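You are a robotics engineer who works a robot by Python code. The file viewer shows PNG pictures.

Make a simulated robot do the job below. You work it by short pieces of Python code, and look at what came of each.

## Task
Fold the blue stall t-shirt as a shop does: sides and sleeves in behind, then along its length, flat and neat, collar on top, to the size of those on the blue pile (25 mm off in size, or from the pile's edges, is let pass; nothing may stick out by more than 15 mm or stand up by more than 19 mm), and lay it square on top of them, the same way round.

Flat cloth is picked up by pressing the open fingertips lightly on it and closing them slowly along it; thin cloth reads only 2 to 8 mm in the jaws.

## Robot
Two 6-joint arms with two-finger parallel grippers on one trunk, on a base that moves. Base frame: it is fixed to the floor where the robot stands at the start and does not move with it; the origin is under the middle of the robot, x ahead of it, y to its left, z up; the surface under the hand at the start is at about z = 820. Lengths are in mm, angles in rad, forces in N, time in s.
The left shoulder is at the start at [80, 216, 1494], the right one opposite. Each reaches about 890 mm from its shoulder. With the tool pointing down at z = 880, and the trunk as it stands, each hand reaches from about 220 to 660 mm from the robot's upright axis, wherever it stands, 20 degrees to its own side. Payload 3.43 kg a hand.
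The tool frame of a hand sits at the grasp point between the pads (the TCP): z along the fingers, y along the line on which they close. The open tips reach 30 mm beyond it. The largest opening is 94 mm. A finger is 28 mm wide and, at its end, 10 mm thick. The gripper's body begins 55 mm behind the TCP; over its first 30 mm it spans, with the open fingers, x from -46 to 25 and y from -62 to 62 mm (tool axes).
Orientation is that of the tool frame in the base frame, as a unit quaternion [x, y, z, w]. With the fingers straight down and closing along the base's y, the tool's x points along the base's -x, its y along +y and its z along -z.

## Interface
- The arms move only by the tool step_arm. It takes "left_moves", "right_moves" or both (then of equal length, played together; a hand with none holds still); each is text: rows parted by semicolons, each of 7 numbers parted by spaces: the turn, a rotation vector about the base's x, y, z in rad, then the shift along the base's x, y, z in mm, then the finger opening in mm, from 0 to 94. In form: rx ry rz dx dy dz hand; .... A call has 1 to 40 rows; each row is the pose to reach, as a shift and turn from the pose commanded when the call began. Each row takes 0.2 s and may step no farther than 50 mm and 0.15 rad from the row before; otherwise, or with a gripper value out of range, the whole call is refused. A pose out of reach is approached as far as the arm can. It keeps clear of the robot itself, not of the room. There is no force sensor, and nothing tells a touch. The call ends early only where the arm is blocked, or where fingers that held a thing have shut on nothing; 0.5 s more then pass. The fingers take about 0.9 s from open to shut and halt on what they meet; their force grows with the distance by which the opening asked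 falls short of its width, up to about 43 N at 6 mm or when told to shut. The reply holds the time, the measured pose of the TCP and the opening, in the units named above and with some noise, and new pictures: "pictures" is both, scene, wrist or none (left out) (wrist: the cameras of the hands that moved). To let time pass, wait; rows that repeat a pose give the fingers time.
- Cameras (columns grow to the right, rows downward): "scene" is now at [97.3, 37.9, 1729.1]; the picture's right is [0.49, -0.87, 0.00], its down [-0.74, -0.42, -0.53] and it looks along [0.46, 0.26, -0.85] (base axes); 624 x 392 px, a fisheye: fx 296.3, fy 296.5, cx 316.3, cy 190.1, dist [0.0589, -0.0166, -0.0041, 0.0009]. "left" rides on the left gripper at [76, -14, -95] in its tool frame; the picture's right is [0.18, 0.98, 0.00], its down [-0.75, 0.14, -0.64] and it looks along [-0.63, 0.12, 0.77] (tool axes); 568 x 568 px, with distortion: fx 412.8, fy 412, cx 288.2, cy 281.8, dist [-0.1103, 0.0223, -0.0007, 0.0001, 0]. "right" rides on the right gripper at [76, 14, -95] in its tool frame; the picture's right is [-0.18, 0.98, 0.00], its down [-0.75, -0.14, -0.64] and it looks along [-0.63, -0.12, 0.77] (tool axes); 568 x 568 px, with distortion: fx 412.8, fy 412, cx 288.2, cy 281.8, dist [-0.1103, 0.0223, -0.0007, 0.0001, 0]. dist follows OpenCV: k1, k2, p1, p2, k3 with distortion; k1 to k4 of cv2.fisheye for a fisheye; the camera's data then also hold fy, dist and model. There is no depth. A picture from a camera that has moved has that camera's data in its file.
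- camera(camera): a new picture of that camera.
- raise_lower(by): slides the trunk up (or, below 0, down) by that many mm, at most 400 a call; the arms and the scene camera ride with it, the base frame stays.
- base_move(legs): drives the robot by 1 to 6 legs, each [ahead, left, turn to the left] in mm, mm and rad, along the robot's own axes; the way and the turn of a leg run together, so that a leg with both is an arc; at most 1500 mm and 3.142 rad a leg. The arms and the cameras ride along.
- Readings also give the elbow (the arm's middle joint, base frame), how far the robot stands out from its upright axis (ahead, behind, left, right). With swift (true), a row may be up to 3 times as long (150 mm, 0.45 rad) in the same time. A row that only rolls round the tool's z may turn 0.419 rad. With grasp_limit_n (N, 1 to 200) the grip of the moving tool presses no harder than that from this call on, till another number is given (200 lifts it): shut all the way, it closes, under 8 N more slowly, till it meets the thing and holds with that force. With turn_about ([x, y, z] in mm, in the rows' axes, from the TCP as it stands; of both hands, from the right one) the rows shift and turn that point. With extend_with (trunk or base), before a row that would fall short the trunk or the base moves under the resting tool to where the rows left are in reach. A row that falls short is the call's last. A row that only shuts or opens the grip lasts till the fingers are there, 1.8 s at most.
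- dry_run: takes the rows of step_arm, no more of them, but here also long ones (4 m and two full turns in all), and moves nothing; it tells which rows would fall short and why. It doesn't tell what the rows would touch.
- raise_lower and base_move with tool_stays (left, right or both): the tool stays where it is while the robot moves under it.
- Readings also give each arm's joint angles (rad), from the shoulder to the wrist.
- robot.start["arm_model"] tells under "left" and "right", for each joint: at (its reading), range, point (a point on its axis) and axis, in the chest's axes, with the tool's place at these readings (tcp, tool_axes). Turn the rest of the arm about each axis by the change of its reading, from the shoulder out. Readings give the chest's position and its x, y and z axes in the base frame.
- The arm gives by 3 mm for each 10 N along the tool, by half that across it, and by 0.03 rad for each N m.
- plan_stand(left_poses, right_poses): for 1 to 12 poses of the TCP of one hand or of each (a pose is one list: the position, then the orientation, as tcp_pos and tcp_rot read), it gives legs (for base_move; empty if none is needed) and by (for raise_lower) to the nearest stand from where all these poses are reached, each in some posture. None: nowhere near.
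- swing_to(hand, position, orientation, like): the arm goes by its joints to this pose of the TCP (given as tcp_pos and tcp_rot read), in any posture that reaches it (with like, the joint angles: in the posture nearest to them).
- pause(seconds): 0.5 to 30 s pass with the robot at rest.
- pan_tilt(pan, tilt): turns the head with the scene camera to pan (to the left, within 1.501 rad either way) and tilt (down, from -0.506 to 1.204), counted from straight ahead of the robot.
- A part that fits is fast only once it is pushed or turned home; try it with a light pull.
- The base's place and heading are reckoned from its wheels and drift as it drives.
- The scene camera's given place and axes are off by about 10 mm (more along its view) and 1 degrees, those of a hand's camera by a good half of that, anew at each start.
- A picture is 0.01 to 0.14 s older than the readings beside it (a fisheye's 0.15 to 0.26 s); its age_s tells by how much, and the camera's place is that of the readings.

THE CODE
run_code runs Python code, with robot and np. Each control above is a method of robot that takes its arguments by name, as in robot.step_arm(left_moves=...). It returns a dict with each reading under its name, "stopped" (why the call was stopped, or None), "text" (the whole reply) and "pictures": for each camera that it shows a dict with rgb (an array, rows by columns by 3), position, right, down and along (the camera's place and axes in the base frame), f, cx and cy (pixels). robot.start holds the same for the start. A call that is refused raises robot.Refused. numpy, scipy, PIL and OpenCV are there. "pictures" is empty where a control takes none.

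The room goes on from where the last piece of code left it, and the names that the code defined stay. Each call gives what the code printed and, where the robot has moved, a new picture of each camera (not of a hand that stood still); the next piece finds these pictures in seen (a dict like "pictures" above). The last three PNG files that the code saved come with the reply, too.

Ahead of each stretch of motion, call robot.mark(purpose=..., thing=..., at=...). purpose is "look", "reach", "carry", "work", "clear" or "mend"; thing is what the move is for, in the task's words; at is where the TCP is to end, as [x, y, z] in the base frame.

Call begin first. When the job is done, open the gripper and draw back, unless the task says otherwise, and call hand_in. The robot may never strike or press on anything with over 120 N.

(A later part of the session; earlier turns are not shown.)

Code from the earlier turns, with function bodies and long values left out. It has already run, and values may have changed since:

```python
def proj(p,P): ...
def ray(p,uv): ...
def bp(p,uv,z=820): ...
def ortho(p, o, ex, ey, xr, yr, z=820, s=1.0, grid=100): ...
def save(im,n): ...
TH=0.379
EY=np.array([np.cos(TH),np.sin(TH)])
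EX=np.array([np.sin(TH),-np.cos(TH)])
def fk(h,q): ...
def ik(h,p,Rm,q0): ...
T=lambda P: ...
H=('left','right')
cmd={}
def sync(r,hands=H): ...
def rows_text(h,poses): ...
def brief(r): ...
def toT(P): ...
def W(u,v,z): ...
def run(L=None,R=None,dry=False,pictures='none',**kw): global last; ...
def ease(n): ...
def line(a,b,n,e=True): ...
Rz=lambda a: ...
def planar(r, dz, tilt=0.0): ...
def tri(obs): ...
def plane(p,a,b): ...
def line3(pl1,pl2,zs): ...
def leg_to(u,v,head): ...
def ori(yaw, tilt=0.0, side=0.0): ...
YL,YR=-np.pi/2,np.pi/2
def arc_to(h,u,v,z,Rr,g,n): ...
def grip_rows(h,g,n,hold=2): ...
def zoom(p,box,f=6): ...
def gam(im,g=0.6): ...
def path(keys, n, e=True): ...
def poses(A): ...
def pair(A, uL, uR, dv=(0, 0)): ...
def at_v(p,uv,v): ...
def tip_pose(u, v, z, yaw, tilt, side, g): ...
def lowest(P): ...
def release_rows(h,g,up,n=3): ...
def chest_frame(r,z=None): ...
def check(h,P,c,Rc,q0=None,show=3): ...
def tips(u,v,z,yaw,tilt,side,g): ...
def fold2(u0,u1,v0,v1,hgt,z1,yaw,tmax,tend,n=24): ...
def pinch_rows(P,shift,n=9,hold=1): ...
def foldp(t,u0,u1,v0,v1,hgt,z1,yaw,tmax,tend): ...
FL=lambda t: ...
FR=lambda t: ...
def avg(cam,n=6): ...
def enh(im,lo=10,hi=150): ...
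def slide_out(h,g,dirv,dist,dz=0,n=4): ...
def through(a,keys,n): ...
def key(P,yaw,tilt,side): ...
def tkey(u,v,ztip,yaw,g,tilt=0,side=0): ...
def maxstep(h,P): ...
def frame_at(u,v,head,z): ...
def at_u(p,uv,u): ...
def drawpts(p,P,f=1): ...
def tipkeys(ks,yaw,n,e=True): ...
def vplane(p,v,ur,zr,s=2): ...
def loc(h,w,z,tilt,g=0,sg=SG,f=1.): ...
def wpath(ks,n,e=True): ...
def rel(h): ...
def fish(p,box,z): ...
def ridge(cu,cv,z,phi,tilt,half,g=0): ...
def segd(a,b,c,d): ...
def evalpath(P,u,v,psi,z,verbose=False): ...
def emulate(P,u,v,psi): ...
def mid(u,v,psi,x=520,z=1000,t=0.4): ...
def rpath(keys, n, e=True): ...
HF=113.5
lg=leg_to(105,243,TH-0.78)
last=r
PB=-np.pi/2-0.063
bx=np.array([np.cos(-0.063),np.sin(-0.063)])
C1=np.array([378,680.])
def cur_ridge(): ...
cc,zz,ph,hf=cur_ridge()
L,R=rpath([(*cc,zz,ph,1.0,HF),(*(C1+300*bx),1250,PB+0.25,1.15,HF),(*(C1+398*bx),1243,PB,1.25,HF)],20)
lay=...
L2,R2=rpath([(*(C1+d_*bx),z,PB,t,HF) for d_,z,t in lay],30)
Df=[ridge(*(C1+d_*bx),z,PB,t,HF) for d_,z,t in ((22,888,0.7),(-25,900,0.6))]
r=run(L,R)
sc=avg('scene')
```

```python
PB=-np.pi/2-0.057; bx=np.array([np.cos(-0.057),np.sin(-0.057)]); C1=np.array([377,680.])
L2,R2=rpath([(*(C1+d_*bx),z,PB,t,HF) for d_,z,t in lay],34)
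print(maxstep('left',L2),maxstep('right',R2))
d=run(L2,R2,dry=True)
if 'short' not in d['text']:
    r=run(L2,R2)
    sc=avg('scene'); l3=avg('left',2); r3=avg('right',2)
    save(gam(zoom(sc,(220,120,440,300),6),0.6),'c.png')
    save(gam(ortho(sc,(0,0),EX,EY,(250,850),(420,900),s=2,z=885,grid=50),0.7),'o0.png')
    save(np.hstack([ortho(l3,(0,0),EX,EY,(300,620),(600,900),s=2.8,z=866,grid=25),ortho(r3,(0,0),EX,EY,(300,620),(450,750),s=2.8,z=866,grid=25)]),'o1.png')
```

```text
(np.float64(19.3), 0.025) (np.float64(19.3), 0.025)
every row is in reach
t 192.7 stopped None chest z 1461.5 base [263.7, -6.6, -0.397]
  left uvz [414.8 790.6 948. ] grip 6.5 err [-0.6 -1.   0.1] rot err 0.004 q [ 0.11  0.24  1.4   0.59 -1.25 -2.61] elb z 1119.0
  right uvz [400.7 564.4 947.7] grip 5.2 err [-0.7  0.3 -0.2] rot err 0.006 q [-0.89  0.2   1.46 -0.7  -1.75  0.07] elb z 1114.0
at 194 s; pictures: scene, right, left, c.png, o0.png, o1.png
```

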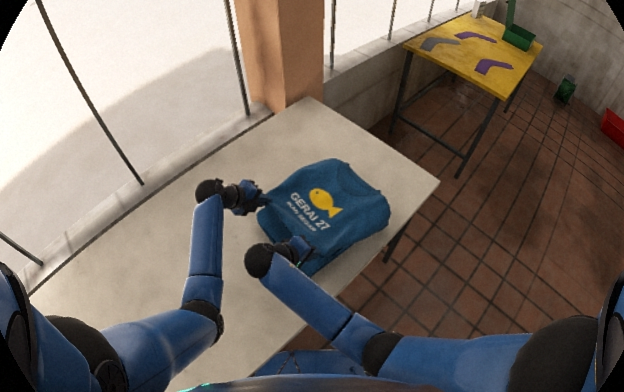

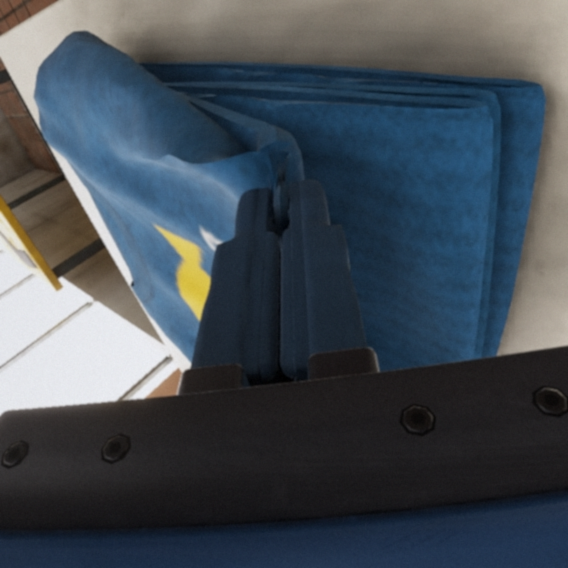

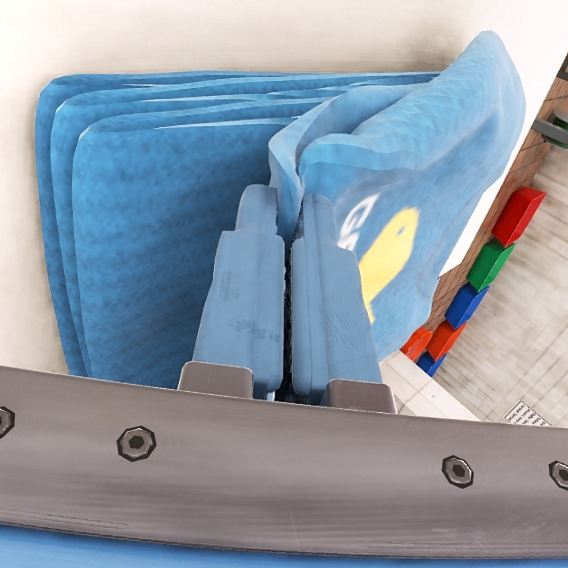

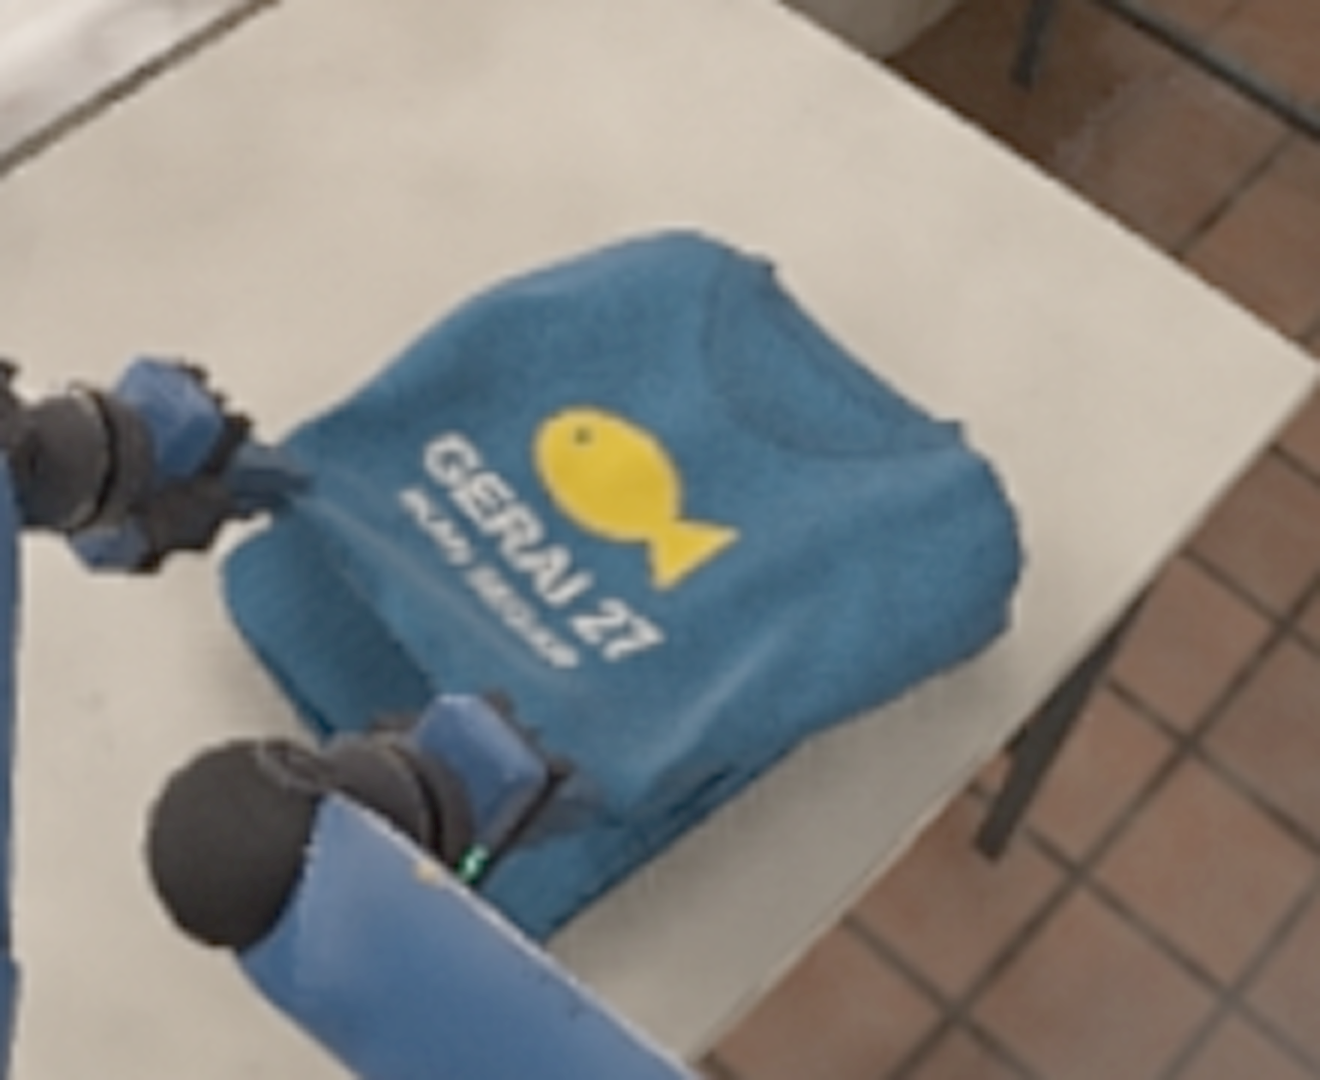

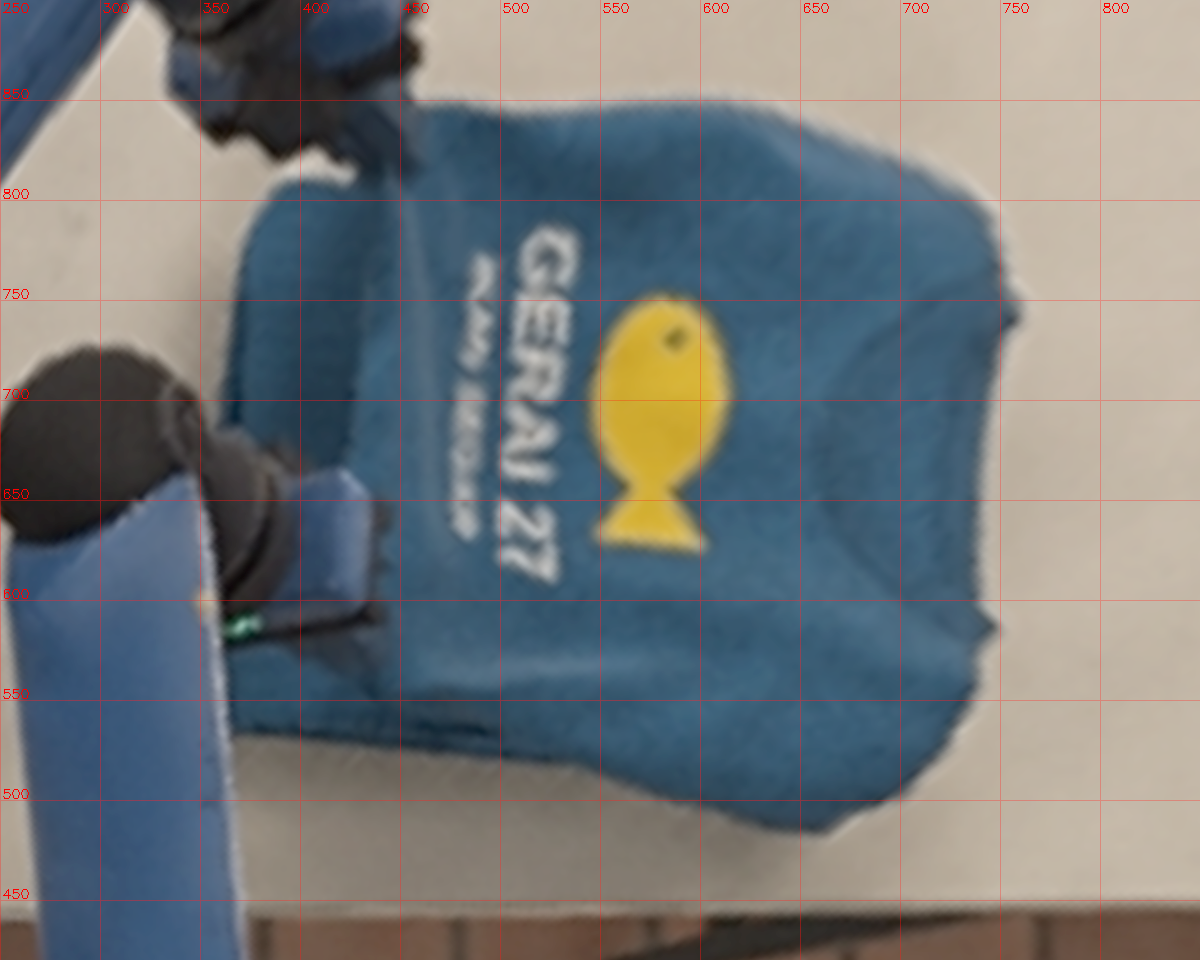

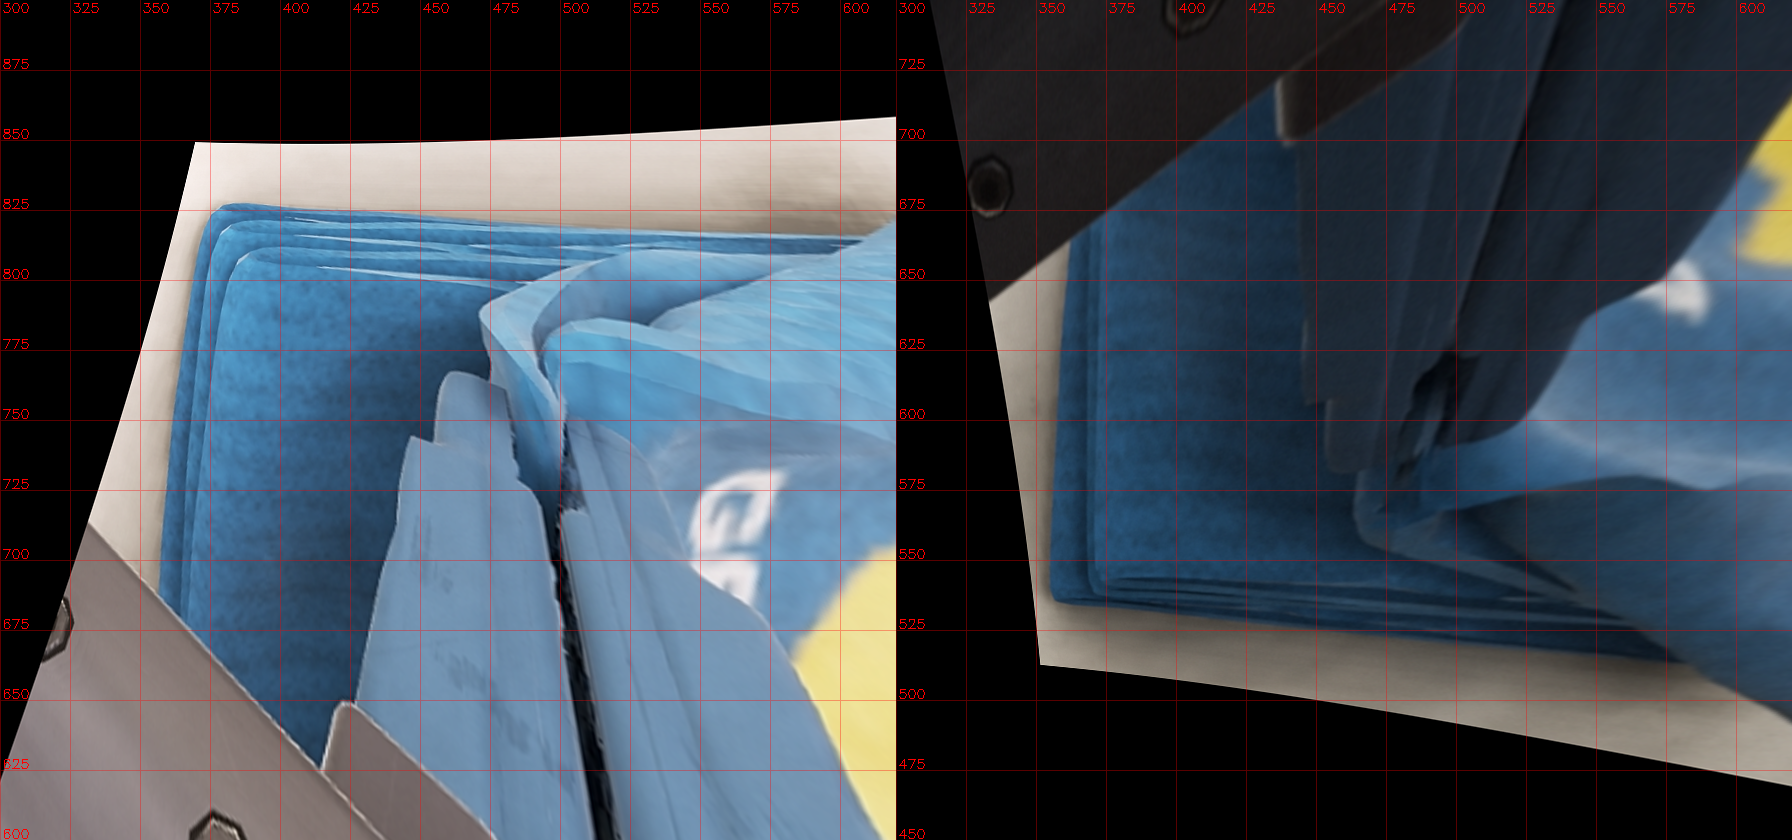

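```python
L,R=rpath([(*(C1+d_*bx),z,PB,t,HF) for d_,z,t in ((50,925,0.7),(32,899,0.7),(22,888,0.7))],6)
Ds=[ridge(*(C1+d_*bx),z,PB,t,hf,g) for d_,z,t,hf,g in ((22,888,0.7,HF,24),(14,890,0.66,HF,26),(2,893,0.58,HF+1,26),(-10,900,0.5,HF+3,26),(-14,925,0.42,HF+8,28),(-5,960,0.35,HF+18,30),(20,990,0.3,HF+32,34),(50,1005,0.25,HF+45,40))]
L+=[D['left'] for D in Ds]; R+=[D['right'] for D in Ds]
print(maxstep('left',L),maxstep('right',R))
d=run(L,R,dry=True)
if 'short' not in d['text']:
    r=run(L[:6],R[:6])
    robot.mark(purpose="clear",thing="folded blue t-shirt",at=L[-1][0].tolist())
    r=run(L[6:],R[6:])
    sc=avg('scene'); l3=avg('left',2); r3=avg('right',2)
    save(gam(zoom(sc,(220,120,440,300),6),0.6),'c.png')
    save(gam(ortho(sc,(0,0),EX,EY,(250,850),(420,900),s=2,z=895,grid=50),0.7),'o0.png')
```

```text
(np.float64(42.7), 0.08) (np.float64(42.7), 0.08)
right hand would fall short: row 14 (row 14: joint 5 at its end (1 is at the shoulder); short by 38.0 mm and 0.052 rad; no clear posture reaches the last pose from here; it does with the base -71.0 mm ahead and 71.0 to the left; it does with the tool turned by [-0.244, -0.087, 0.0] rad about the base axes; with extend_with the robot looks for a place from which the rows are in reach)
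at 194 s; pictures: scene
```

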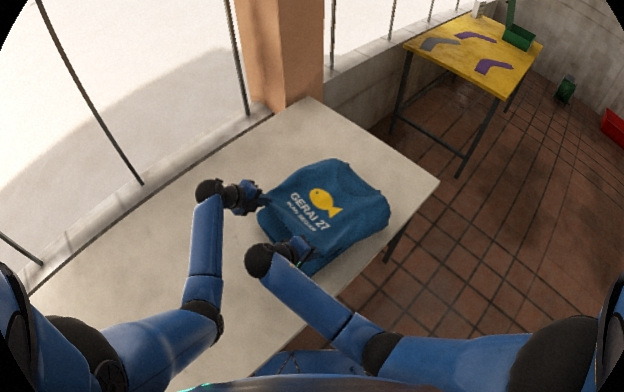

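```python
import time, inspect
ps=robot.camera(camera='scene')['pictures']['scene']
pl=robot.camera(camera='left')['pictures']['left']
pr=robot.camera(camera='right')['pictures']['right']
from PIL import Image
Image.fromarray(ps['rgb']).resize((1248,784),Image.LANCZOS).save('s.png')
Image.fromarray(np.hstack([pl['rgb'],pr['rgb']])).save('w.png')
```

```text
at 194 s; pictures: s.png, w.png
```

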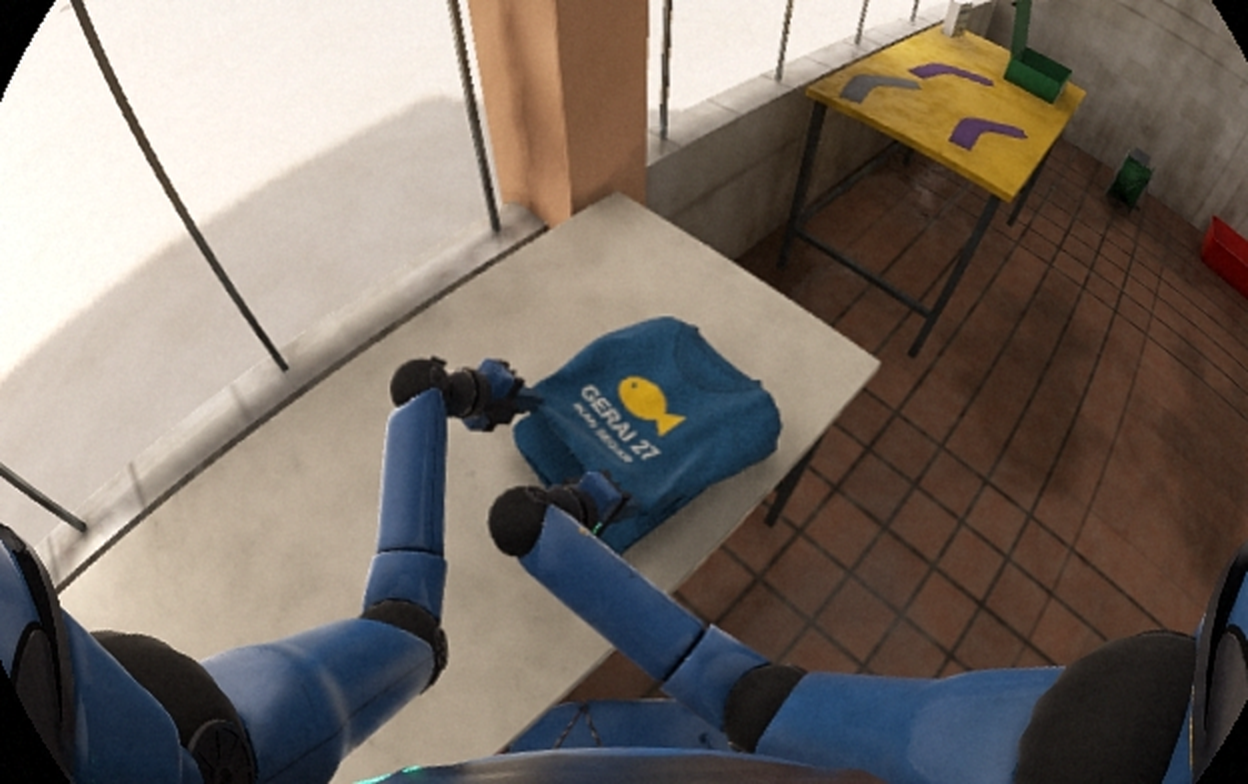

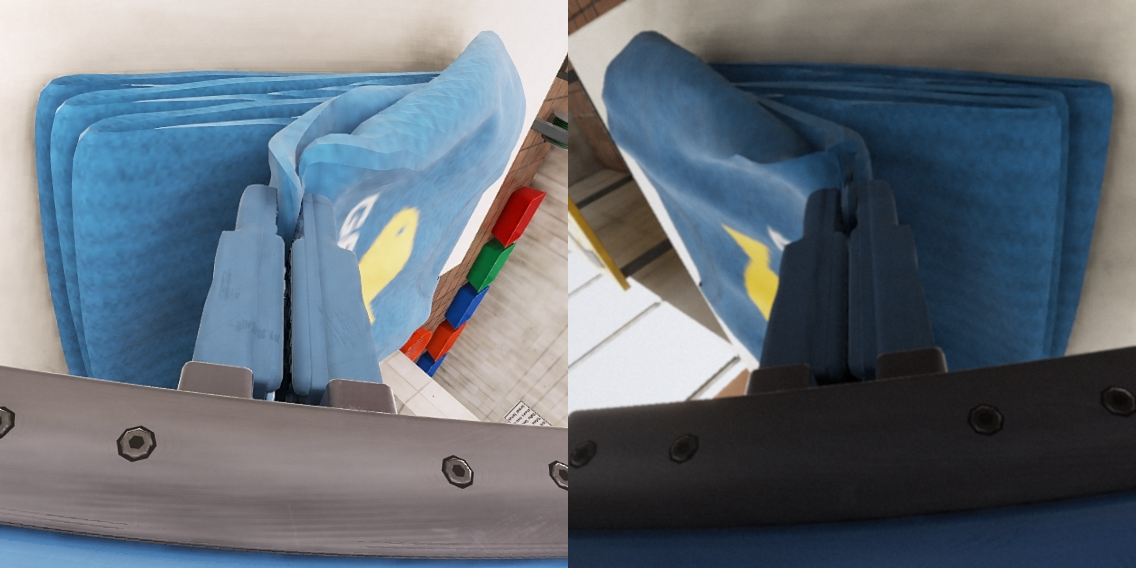

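```python
print(cur_ridge(), C1, bx, PB, HF)
for h in ('left','right'):
    print(h, np.round(toT(cmd[h][0]),1), cmd[h][0][2].round(1), cmd[h][2], np.round(cmd[h][1].as_matrix(),2).tolist())
R=ridge(*(np.array(C1)+50*np.array(bx)[:2]),925,PB,0.7,HF,0)
for h in R: print(h, np.round(R[h][0]-cmd[h][0],1), (R[h][1]*cmd[h][1].inv()).magnitude())
print({k:(v if k not in('pictures','text') else '...') for k,v in last.items()} if isinstance(last,dict) else last)
```

```text
(array([426.91879699, 677.15154302]), np.float64(924.9999999999999), np.float64(-1.6277963267948963), np.float64(113.5)) [377. 680.] [ 0.99837594 -0.05696914] -1.6277963267948965 113.5
left [414.1 791.6] 947.9 0 [[0.95, 0.24, 0.2], [0.32, -0.73, -0.61], [-0.0, 0.64, -0.76]]
right [401.2 564.9] 947.9 0 [[-0.95, -0.24, 0.2], [-0.32, 0.73, -0.61], [0.0, -0.64, -0.76]]
left [-0. -0.  0.] 2.334863047125274e-16
right [-0. -0.  0.] 2.797157557069881e-16
{'stopped': None, 'text': '...', 't': 192.7, 'left_tcp_pos': [888.0, -92.8, 948.0], 'left_tcp_rot': [0.927, 0.149, 0.055, 0.34], 'left_grip_width': 6.5, 'left_joint angles': [0.11, 0.241, 0.0, 1.403, 0.592, -1.251, -2.611], 'left_elbow': [540.0, 124.0, 1119.0], 'right_tcp_pos': [672.6, -163.4, 947.7], 'right_tcp_rot': [-0.149, 0.927, -0.34, 0.053], 'right_grip_width': 5.2, 'right_joint angles': [-0.89, 0.197, 0.0, 1.461, -0.702, -1.752, 0.073], 'right_elbow': [349.1, -188.0, 1114.0], "left joints allow a turn about the tool's z of": [0.349, -5.585], "right joints allow a turn about the tool's z of": [2.793, -2.967], 'trunk travel left (down, up)': [-793.0, 47.0], 'robot x, y, heading': [263.7, -6.6, -0.397], 'stands out': [640.0, 410.0, 360.0, 370.0], 'chest position': [265.2, -9.2, 1461.5], 'chest axes': [[0.9215, -0.3883, -0.0004], [0.3883, 0.9215, -0.0001], [0.0004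, -0.0001, 1.0]], 'head pan, tilt': [0.002, 0.951], 'pictures': '...'}
at 194 s; pictures: none, as the robot has not moved
```

```python
def rk(d,z,tilt,g,half=HF):
    c=np.array(C1)+d*np.array(bx); return ridge(c[0],c[1],z,PB,tilt,half,g)
A=[rk(41,912,.7,0),rk(32,899,.7,0),rk(25,891,.7,0),rk(22,888,.7,0)]
B=[rk(22,888,.7,26),rk(14,890,.66,26),rk(2,893,.58,26),rk(-10,900,.5,26),rk(-14,925,.42,26),rk(-5,960,.35,26),rk(20,990,.3,26)]
d=run([a['left'] for a in A+B],[a['right'] for a in A+B],dry=True)
if 'short' not in d['text'] or 'No row' in d['text'] or 'no row' in d['text']:
    c=np.array(C1)+22*np.array(bx)
    robot.mark(purpose='carry',thing='blue stall t-shirt',at=[float(x) for x in A[-1]['right'][0]])
    run([a['left'] for a in A],[a['right'] for a in A])
    robot.mark(purpose='clear',thing='blue stall t-shirt',at=[float(x) for x in B[-1]['right'][0]])
    run([a['left'] for a in B],[a['right'] for a in B])
```

```text
every row is in reach
t 195.2 stopped None chest z 1461.7 base [263.8, -6.7, -0.399]
  left uvz [387.6 791.8 912.6] grip 7.0 err [-0.7 -1.8  1.7] rot err 0.006 q [ 0.17  0.2   1.34  0.63 -1.2  -2.72] elb z 1115.0
  right uvz [374.3 565.9 914.5] grip 5.9 err [-0.2 -1.3  3.6] rot err 0.018 q [-0.96  0.22  1.31 -0.7  -1.7   0.21] elb z 1117.0
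t 197.7 stopped None chest z 1461.5 base [263.8, -6.6, -0.397]
  left uvz [ 394.5  791.3 1019.2] grip 26.1 err [-1.3 -0.4  0.5] rot err 0.006 q [ 0.02  0.36  1.58  0.23 -1.73 -2.38] elb z 1136.0
  right uvz [ 380.8  565.3 1019.4] grip 25.9 err [-1.   0.5  0.7] rot err 0.003 q [-0.77  0.22  1.78 -0.33 -2.   -0.09] elb z 1117.0
at 198 s; pictures: scene, right, left
```

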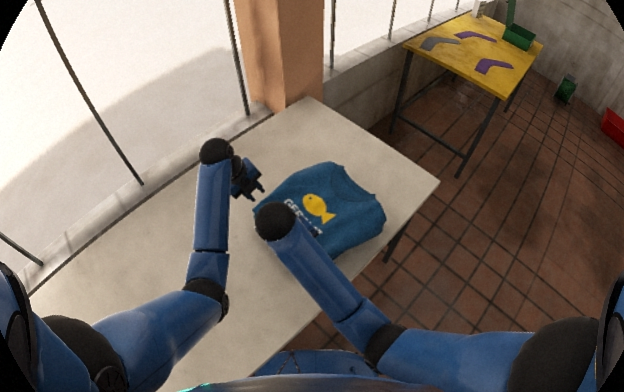

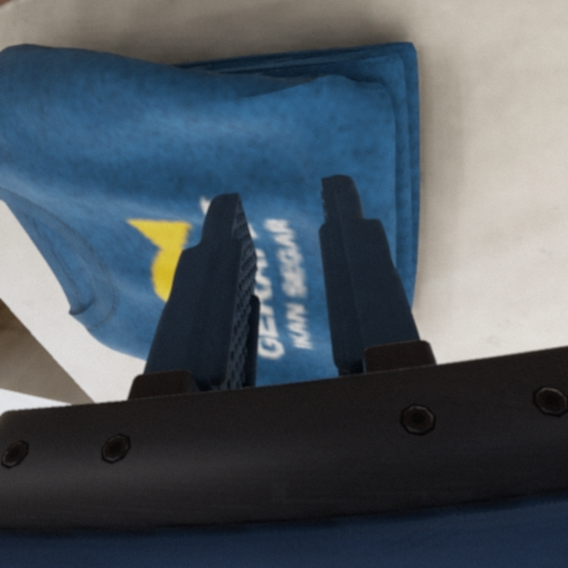

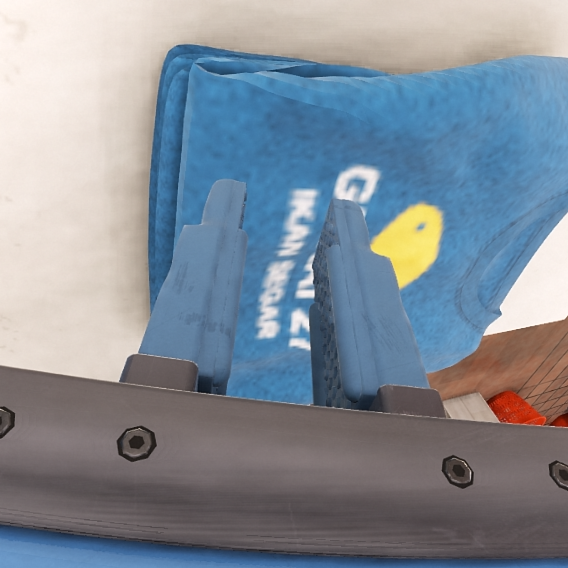

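```python
ps=avg('scene',6); pl=avg('left',4); pr=avg('right',4)
ims=[ortho(p,(0,0),EX,EY,(330,800),(440,900),z=885,s=1.3,grid=50) for p in (ps,pl,pr)]
ims[0]=gam(ims[0],0.7); ims[2]=gam(ims[2],0.7)
save(np.hstack(ims),'o.png')
save(np.hstack([pl['rgb'],gam(pr['rgb'],0.6)]),'w.png')
save(gam(zoom(ps,(240,140,410,280),6),0.65),'z.png')
for p in (ps,pl,pr): print(np.round(toT(p['position']),0),p['position'][2])
```

```text
[184. 322.] 1701.7
[356. 869.] 1106.3
[334. 493.] 1105.8
at 198 s; pictures: o.png, w.png, z.png
```

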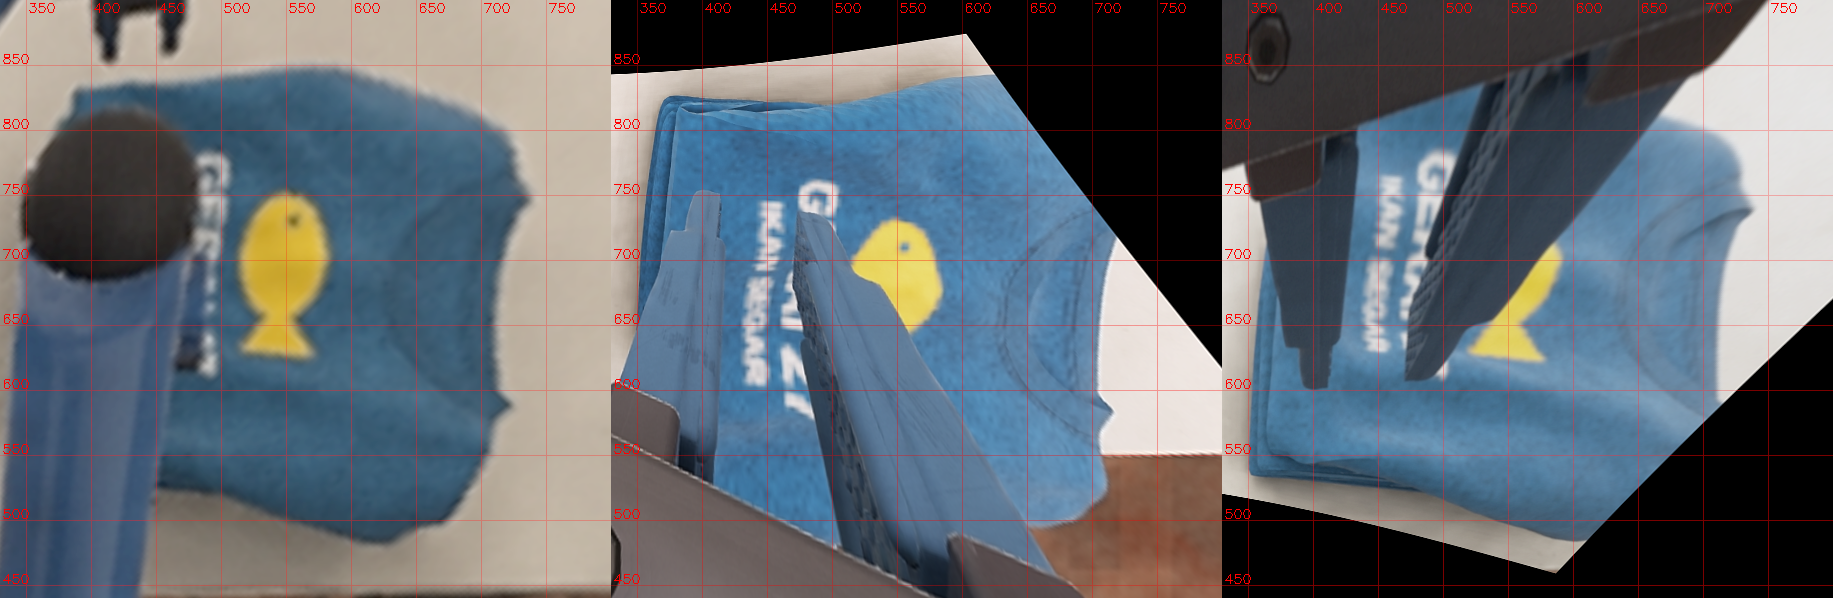

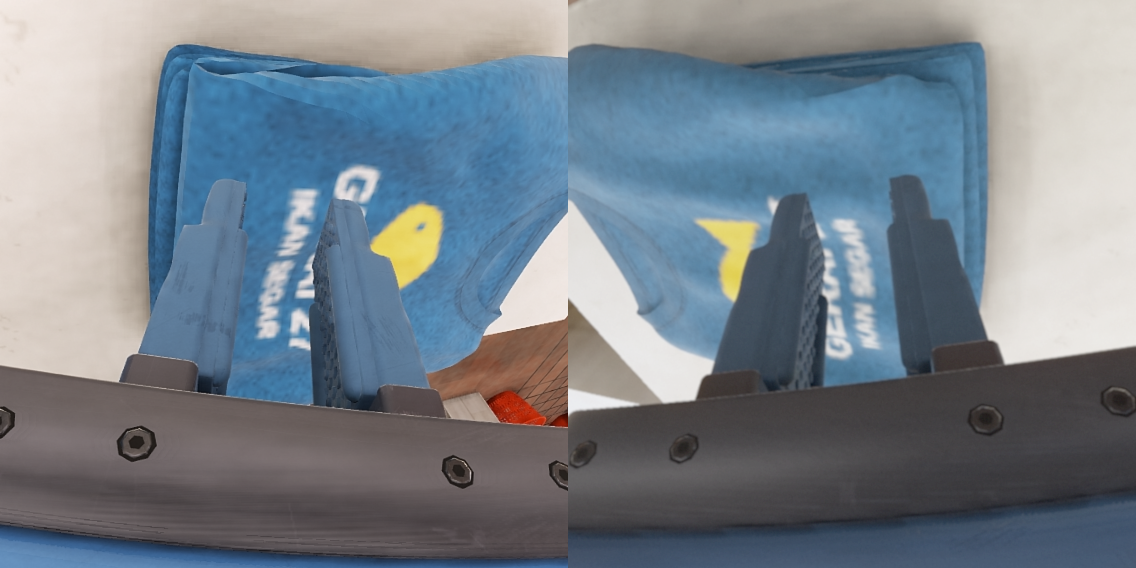

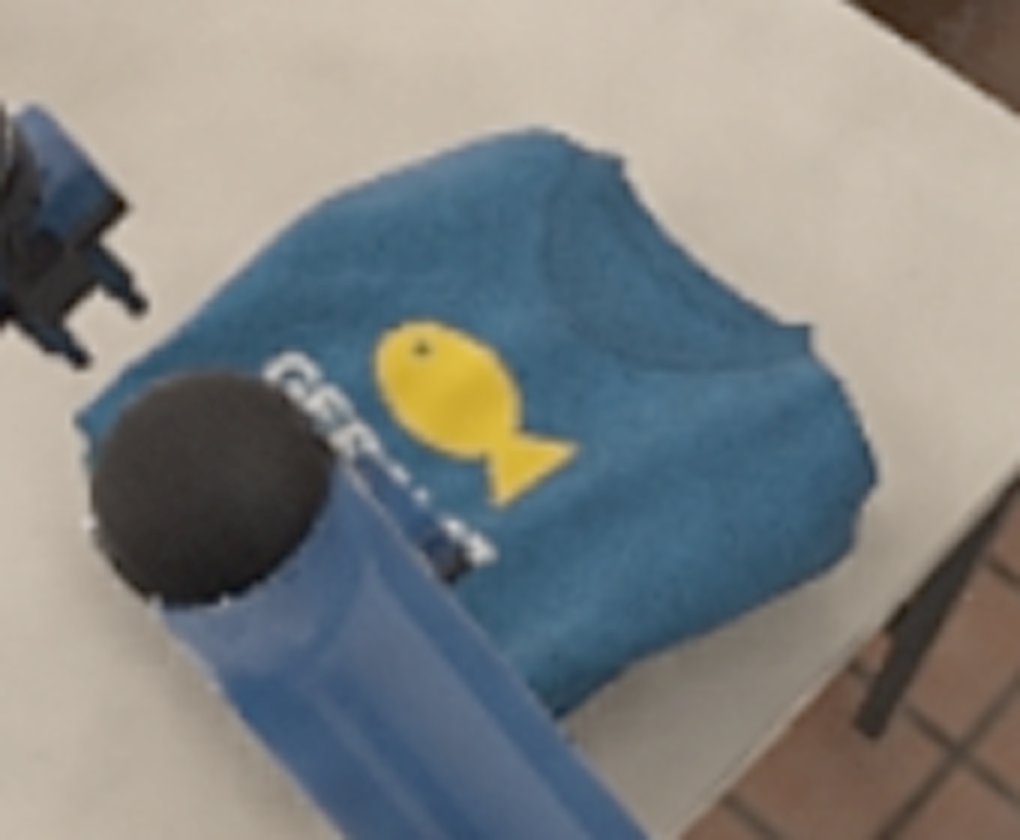

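```python
m=robot.start['arm_model']['right']
print(m)
save(gam(ortho(ps,(0,0),EX,EY,(-300,1700),(-700,900),z=0,s=0.5,grid=200),0.6),'o.png')
```

```text
{'at': [-0.5962, 0.56688, 0.0, 1.34774, -0.00035, -1.9148, 0.59551], 'range': [[-1.8675, 1.8675], [-1.15192, 2.16421], [0.0, 0.0], [0.03491, 2.56563], [-2.86234, 2.86234], [-2.00713, 2.00713], [-3.00197, 3.00197]], 'point': [[79.7, -215.8, 102.1], [79.7, -215.7, 0.2], [128.1, -183.0, -91.5], [266.7, -88.9, -285.6], [356.2, -28.2, -286.2], [524.4, 85.9, -213.4], [524.4, 85.9, -283.4]], 'axis': [[0.0002, 0.0001, -1.0], [0.5615, -0.8275, 0.0], [0.0, 0.0, 0.0], [0.5615, -0.8275, 0.0], [0.779, 0.5286, 0.3372], [0.5614, -0.8276, 0.0003], [0.0001, -0.0003, -1.0]], 'slides': [False, False, False, False, False, False, False], 'tcp': [524.4, 85.9, -418.4], 'tool_axes': [[-1.0, -0.0005, -0.0001], [-0.0005, 1.0, -0.0003], [0.0001, -0.0003, -1.0]]}
at 198 s; pictures: o.png
```

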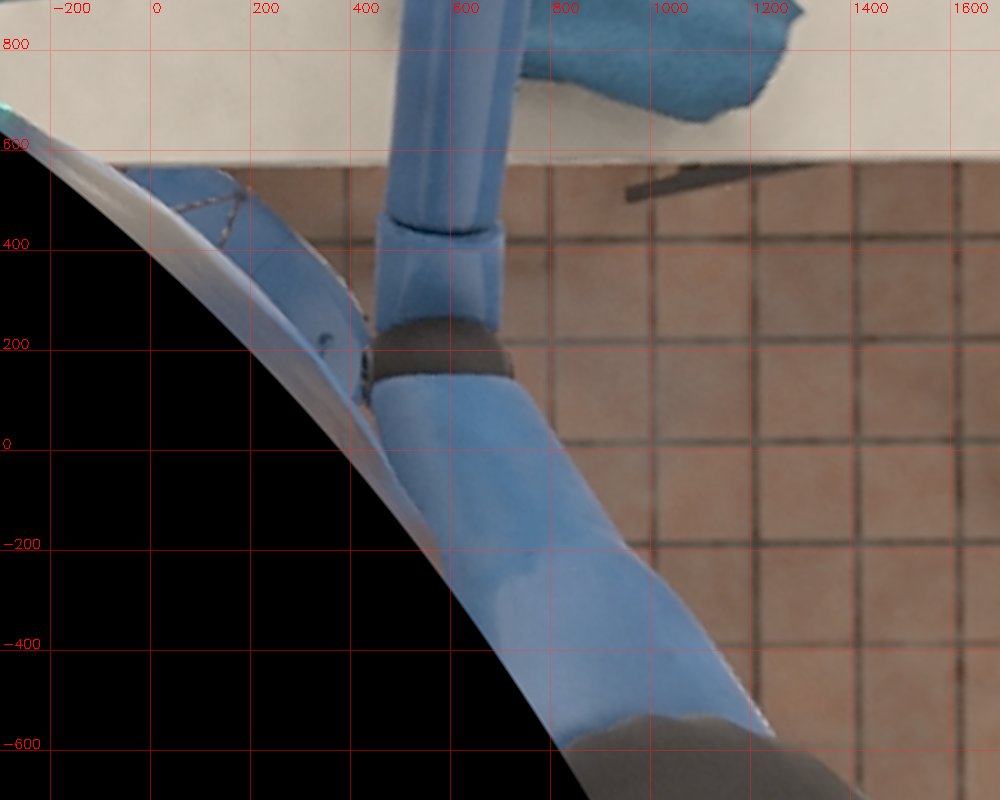

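```python
def evalone(h,P,u,v,psi,z=1461,verbose=False,q0=None):
    c,Rc=frame_at(u,v,TH+psi,z); q=np.array([0,0.2,1.6,0,-1.7,0.]) if q0 is None else q0; w=dict(err=0,q5=9,q5min=9,elb=1e3,q3min=9,q3max=0,q4=0,q6=0)
    for D in P:
        q,e=ik(h,Rc.T@(D[0]-c),Rc.T@D[1].as_matrix(),q); t,_,pts=fk(h,q)
        w['err']=max(w['err'],e); w['q5']=min(w['q5'],2.007-abs(q[4])); w['q5min']=min(w['q5min'],abs(q[4])); w['elb']=min(w['elb'],np.hypot(*pts[2][:2])); w['q3min']=min(w['q3min'],q[2]); w['q3max']=max(w['q3max'],q[2]); w['q4']=max(w['q4'],abs(q[3])); w['q6']=max(w['q6'],abs(q[5]))
        if verbose: print(q.round(2),round(e),'elbow',np.round(np.r_[toT(c+Rc@pts[2]),(c+Rc@pts[2])[2]]),'wrist',np.round(np.r_[toT(c+Rc@pts[4]),(c+Rc@pts[4])[2]]))
    return {k:round(float(x),2) for k,x in w.items()}
PR=[tips(830,620,960,0,0,-1.0,40),tips(760,800,910,0,0,-1.15,40),tips(680,800,895,0,0,-1.15,40),tips(560,650,1090,0,0,-0.9,0),tips(740,530,900,0,0,-1.15,40),tips(670,530,895,0,0,-1.15,40),tips(555,670,1090,0,0,-0.9,0)]
for u in (500,580,640):
  for v in (100,170,240):
    for psi in (0,0.35,0.7):
      for z in (1461,1380):
        w=evalone('right',PR,u,v,psi,z)
        if w['err']<2: print(u,v,psi,z,w)
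```

```text
at 198 s; pictures: none, as the robot has not moved
```

```python
for st in ((580,170,0,1461),(640,170,0.5,1380),(640,100,0.5,1250)):
    print(st); print(evalone('right',PR,*st,verbose=True))
```

```text
(580, 170, 0, 1461)
[ 0.55  0.22  1.35  0.93 -2.01 -0.31] 12 elbow [ 857.  349. 1116.] wrist [1023.  620. 1081.]
[ 0.31  0.8   0.23  1.04 -1.52 -0.62] 43 elbow [ 883.  521. 1234.] wrist [ 961.  761. 1038.]
[ 0.17  0.76  0.23  1.12 -1.41 -0.59] 39 elbow [ 844.  523. 1225.] wrist [ 886.  765. 1020.]
[-0.13  0.2   1.88  0.92 -1.79  0.48] 0 elbow [ 782.  357. 1113.] wrist [ 744.  650. 1236.]
[ 0.52 -0.05  1.41  1.02 -1.94 -0.42] 0 elbow [ 805.  266. 1097.] wrist [955. 530. 996.]
[ 0.31 -0.12  1.47  1.09 -1.75 -0.33] 0 elbow [ 793.  243. 1097.] wrist [885. 530. 991.]
[-0.13  0.25  1.81  0.91 -1.77  0.47] 0 elbow [ 779.  375. 1120.] wrist [ 739.  670. 1236.]
{'err': 43.16, 'q5': -0.0, 'q5min': 1.41, 'elb': 225.41, 'q3min': 0.23, 'q3max': 1.88, 'q4': 1.12, 'q6': 0.62}
(640, 170, 0.5, 1380)
[ 1.1  -0.07  1.88  1.03 -2.01 -0.13] 88 elbow [ 797.  352. 1016.] wrist [ 977.  613. 1054.]
[ 0.88  0.41  1.1   1.1  -1.89 -0.22] 0 elbow [ 857.  508. 1062.] wrist [ 975.  800. 1006.]
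[ 0.72  0.33  1.17  1.13 -1.74 -0.16] 0 elbow [ 825.  494. 1050.] wrist [895. 800. 991.]
[ 0.35  0.1   2.32  1.   -1.97  0.78] 0 elbow [ 780.  414. 1023.] wrist [ 744.  650. 1236.]
[ 1.08 -0.35  1.91  1.06 -2.01 -0.28] 50 elbow [ 742.  268. 1027.] wrist [915. 533. 987.]
[ 0.96 -0.4   1.96  1.1  -1.99 -0.22] 0 elbow [ 743.  247. 1032.] wrist [885. 530. 991.]
[ 0.34  0.14  2.26  0.99 -1.96  0.77] 0 elbow [ 777.  431. 1027.] wrist [ 739.  670. 1236.]
{'err': 87.88, 'q5': -0.0, 'q5min': 1.74, 'elb': 128.02, 'q3min': 1.1, 'q3max': 2.32, 'q4': 1.13, 'q6': 0.78}
(640, 100, 0.5, 1250)
[ 1.03  0.17  1.98  1.3  -2.01  0.32] 104 elbow [840. 358. 899.] wrist [ 984.  605. 1042.]
[ 0.84  0.61  1.17  1.2  -1.96  0.06] 0 elbow [870. 500. 976.] wrist [ 975.  800. 1006.]
[ 0.69  0.54  1.25  1.19 -1.83  0.12] 0 elbow [833. 488. 959.] wrist [895. 800. 991.]
[ 0.38  0.48  2.19  1.14 -2.01  1.02] 33 elbow [766. 471. 945.] wrist [ 744.  647. 1211.]
[ 0.96 -0.18  2.15  1.31 -2.01  0.23] 60 elbow [779. 249. 887.] wrist [915. 524. 978.]
[ 0.83 -0.2   2.2   1.29 -2.01  0.3 ] 9 elbow [780. 241. 887.] wrist [878. 528. 988.]
[ 0.37  0.52  2.12  1.12 -2.01  0.99] 28 elbow [763. 484. 954.] wrist [ 739.  668. 1215.]
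{'err': 104.19, 'q5': -0.0, 'q5min': 1.83, 'elb': 198.82, 'q3min': 1.17, 'q3max': 2.2, 'q4': 1.31, 'q6': 1.02}
at 198 s; pictures: none, as the robot has not moved
```

```python
PR=[tips(810,660,950,0,0,-1.05,40),tips(750,800,905,0,0,-1.15,40),tips(680,800,895,0,0,-1.15,40),tips(560,650,1090,0,0,-0.9,0),tips(740,530,900,0,0,-1.15,40),tips(670,530,895,0,0,-1.15,40),tips(555,670,1090,0,0,-0.9,0)]
PL=[tips(405,790,880,YL,0,0,0),tips(395,570,880,YL,0,0,0),tips(380,680,1000,YL,0,0,0)]
for u in (520,580,640):
  for v in (180,240):
    for psi in (-0.3,-0.15,0,0.15):
      for z in (1440,1380):
        w=evalone('right',PR,u,v,psi,z)
        if w['err']<2: 
            wl=evalone('left',PL,u,v,psi,z,q0=np.array([0,0.2,1.6,0,-1.7,-1.6])); print(u,v,psi,z,w,'L',wl['err'],wl['q5'],wl['elb'])
```

```text
640 180 0 1380 {'err': 0.0, 'q5': 0.0, 'q5min': 1.53, 'elb': 211.12, 'q3min': 0.64, 'q3max': 2.0, 'q4': 1.15, 'q6': 0.75} L 69.43 -0.0 233.26
640 180 0.15 1440 {'err': 0.0, 'q5': 0.03, 'q5min': 1.46, 'elb': 195.66, 'q3min': 0.3, 'q3max': 2.03, 'q4': 1.15, 'q6': 0.63} L 18.23 -0.0 238.1
640 240 -0.3 1380 {'err': 0.0, 'q5': 0.04, 'q5min': 1.49, 'elb': 221.78, 'q3min': 0.58, 'q3max': 1.96, 'q4': 1.16, 'q6': 0.75} L 82.04 -0.0 152.77
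640 240 -0.15 1440 {'err': 0.0, 'q5': 0.08, 'q5min': 1.4, 'elb': 208.22, 'q3min': 0.33, 'q3max': 1.99, 'q4': 1.18, 'q6': 0.65} L 40.26 -0.0 183.36
640 240 0 1440 {'err': 0.0, 'q5': 0.02, 'q5min': 1.5, 'elb': 184.17, 'q3min': 0.75, 'q3max': 2.1, 'q4': 1.15, 'q6': 0.67} L 38.04 -0.0 208.33
at 198 s; pictures: none, as the robot has not moved
```

```python
old=dict(s=ps,l=pl,r=pr)
leg=leg_to(620,235,TH-0.1); print(leg)
robot.mark(purpose='mend',thing='blue stall t-shirt',at=[float(x) for x in W(660,660,1019)])
r=robot.base_move(legs=[leg]); last=r; sync(r); brief(r); print(toT(np.r_[r['robot x, y, heading'][:2],0]), r['robot x, y, heading'][2]-TH)
ps=avg('scene',6); pl=avg('left',4); pr=avg('right',4)
ims=[ortho(p,(0,0),EX,EY,(330,800),(440,900),z=885,s=1.3,grid=50) for p in (ps,pl,pr)]
ims[0]=gam(ims[0],0.7); ims[2]=gam(ims[2],0.7)
save(np.hstack(ims),'o.png')
save(np.hstack([pl['rgb'],gam(pr['rgb'],0.6)]),'w.png')
```

```text
[216.1, -479.9, 0.676]
t 200.9 stopped None chest z 1461.5 base [446.0, -496.9, 0.274]
  left uvz [ 511.7  839.2 1018.9] grip 26.1 err [0. 0. 0.] rot err 0.000 q [ 0.02  0.36  1.58  0.23 -1.73 -2.38] elb z 1136.0
  right uvz [ 641.9  653.8 1019.3] grip 25.9 err [0. 0. 0.] rot err 0.000 q [-0.77  0.22  1.78 -0.33 -2.   -0.09] elb z 1117.0
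[626.65379933 230.50081516] -0.10499999999999998
at 201 s; pictures: scene, right, left, o.png, w.png
```

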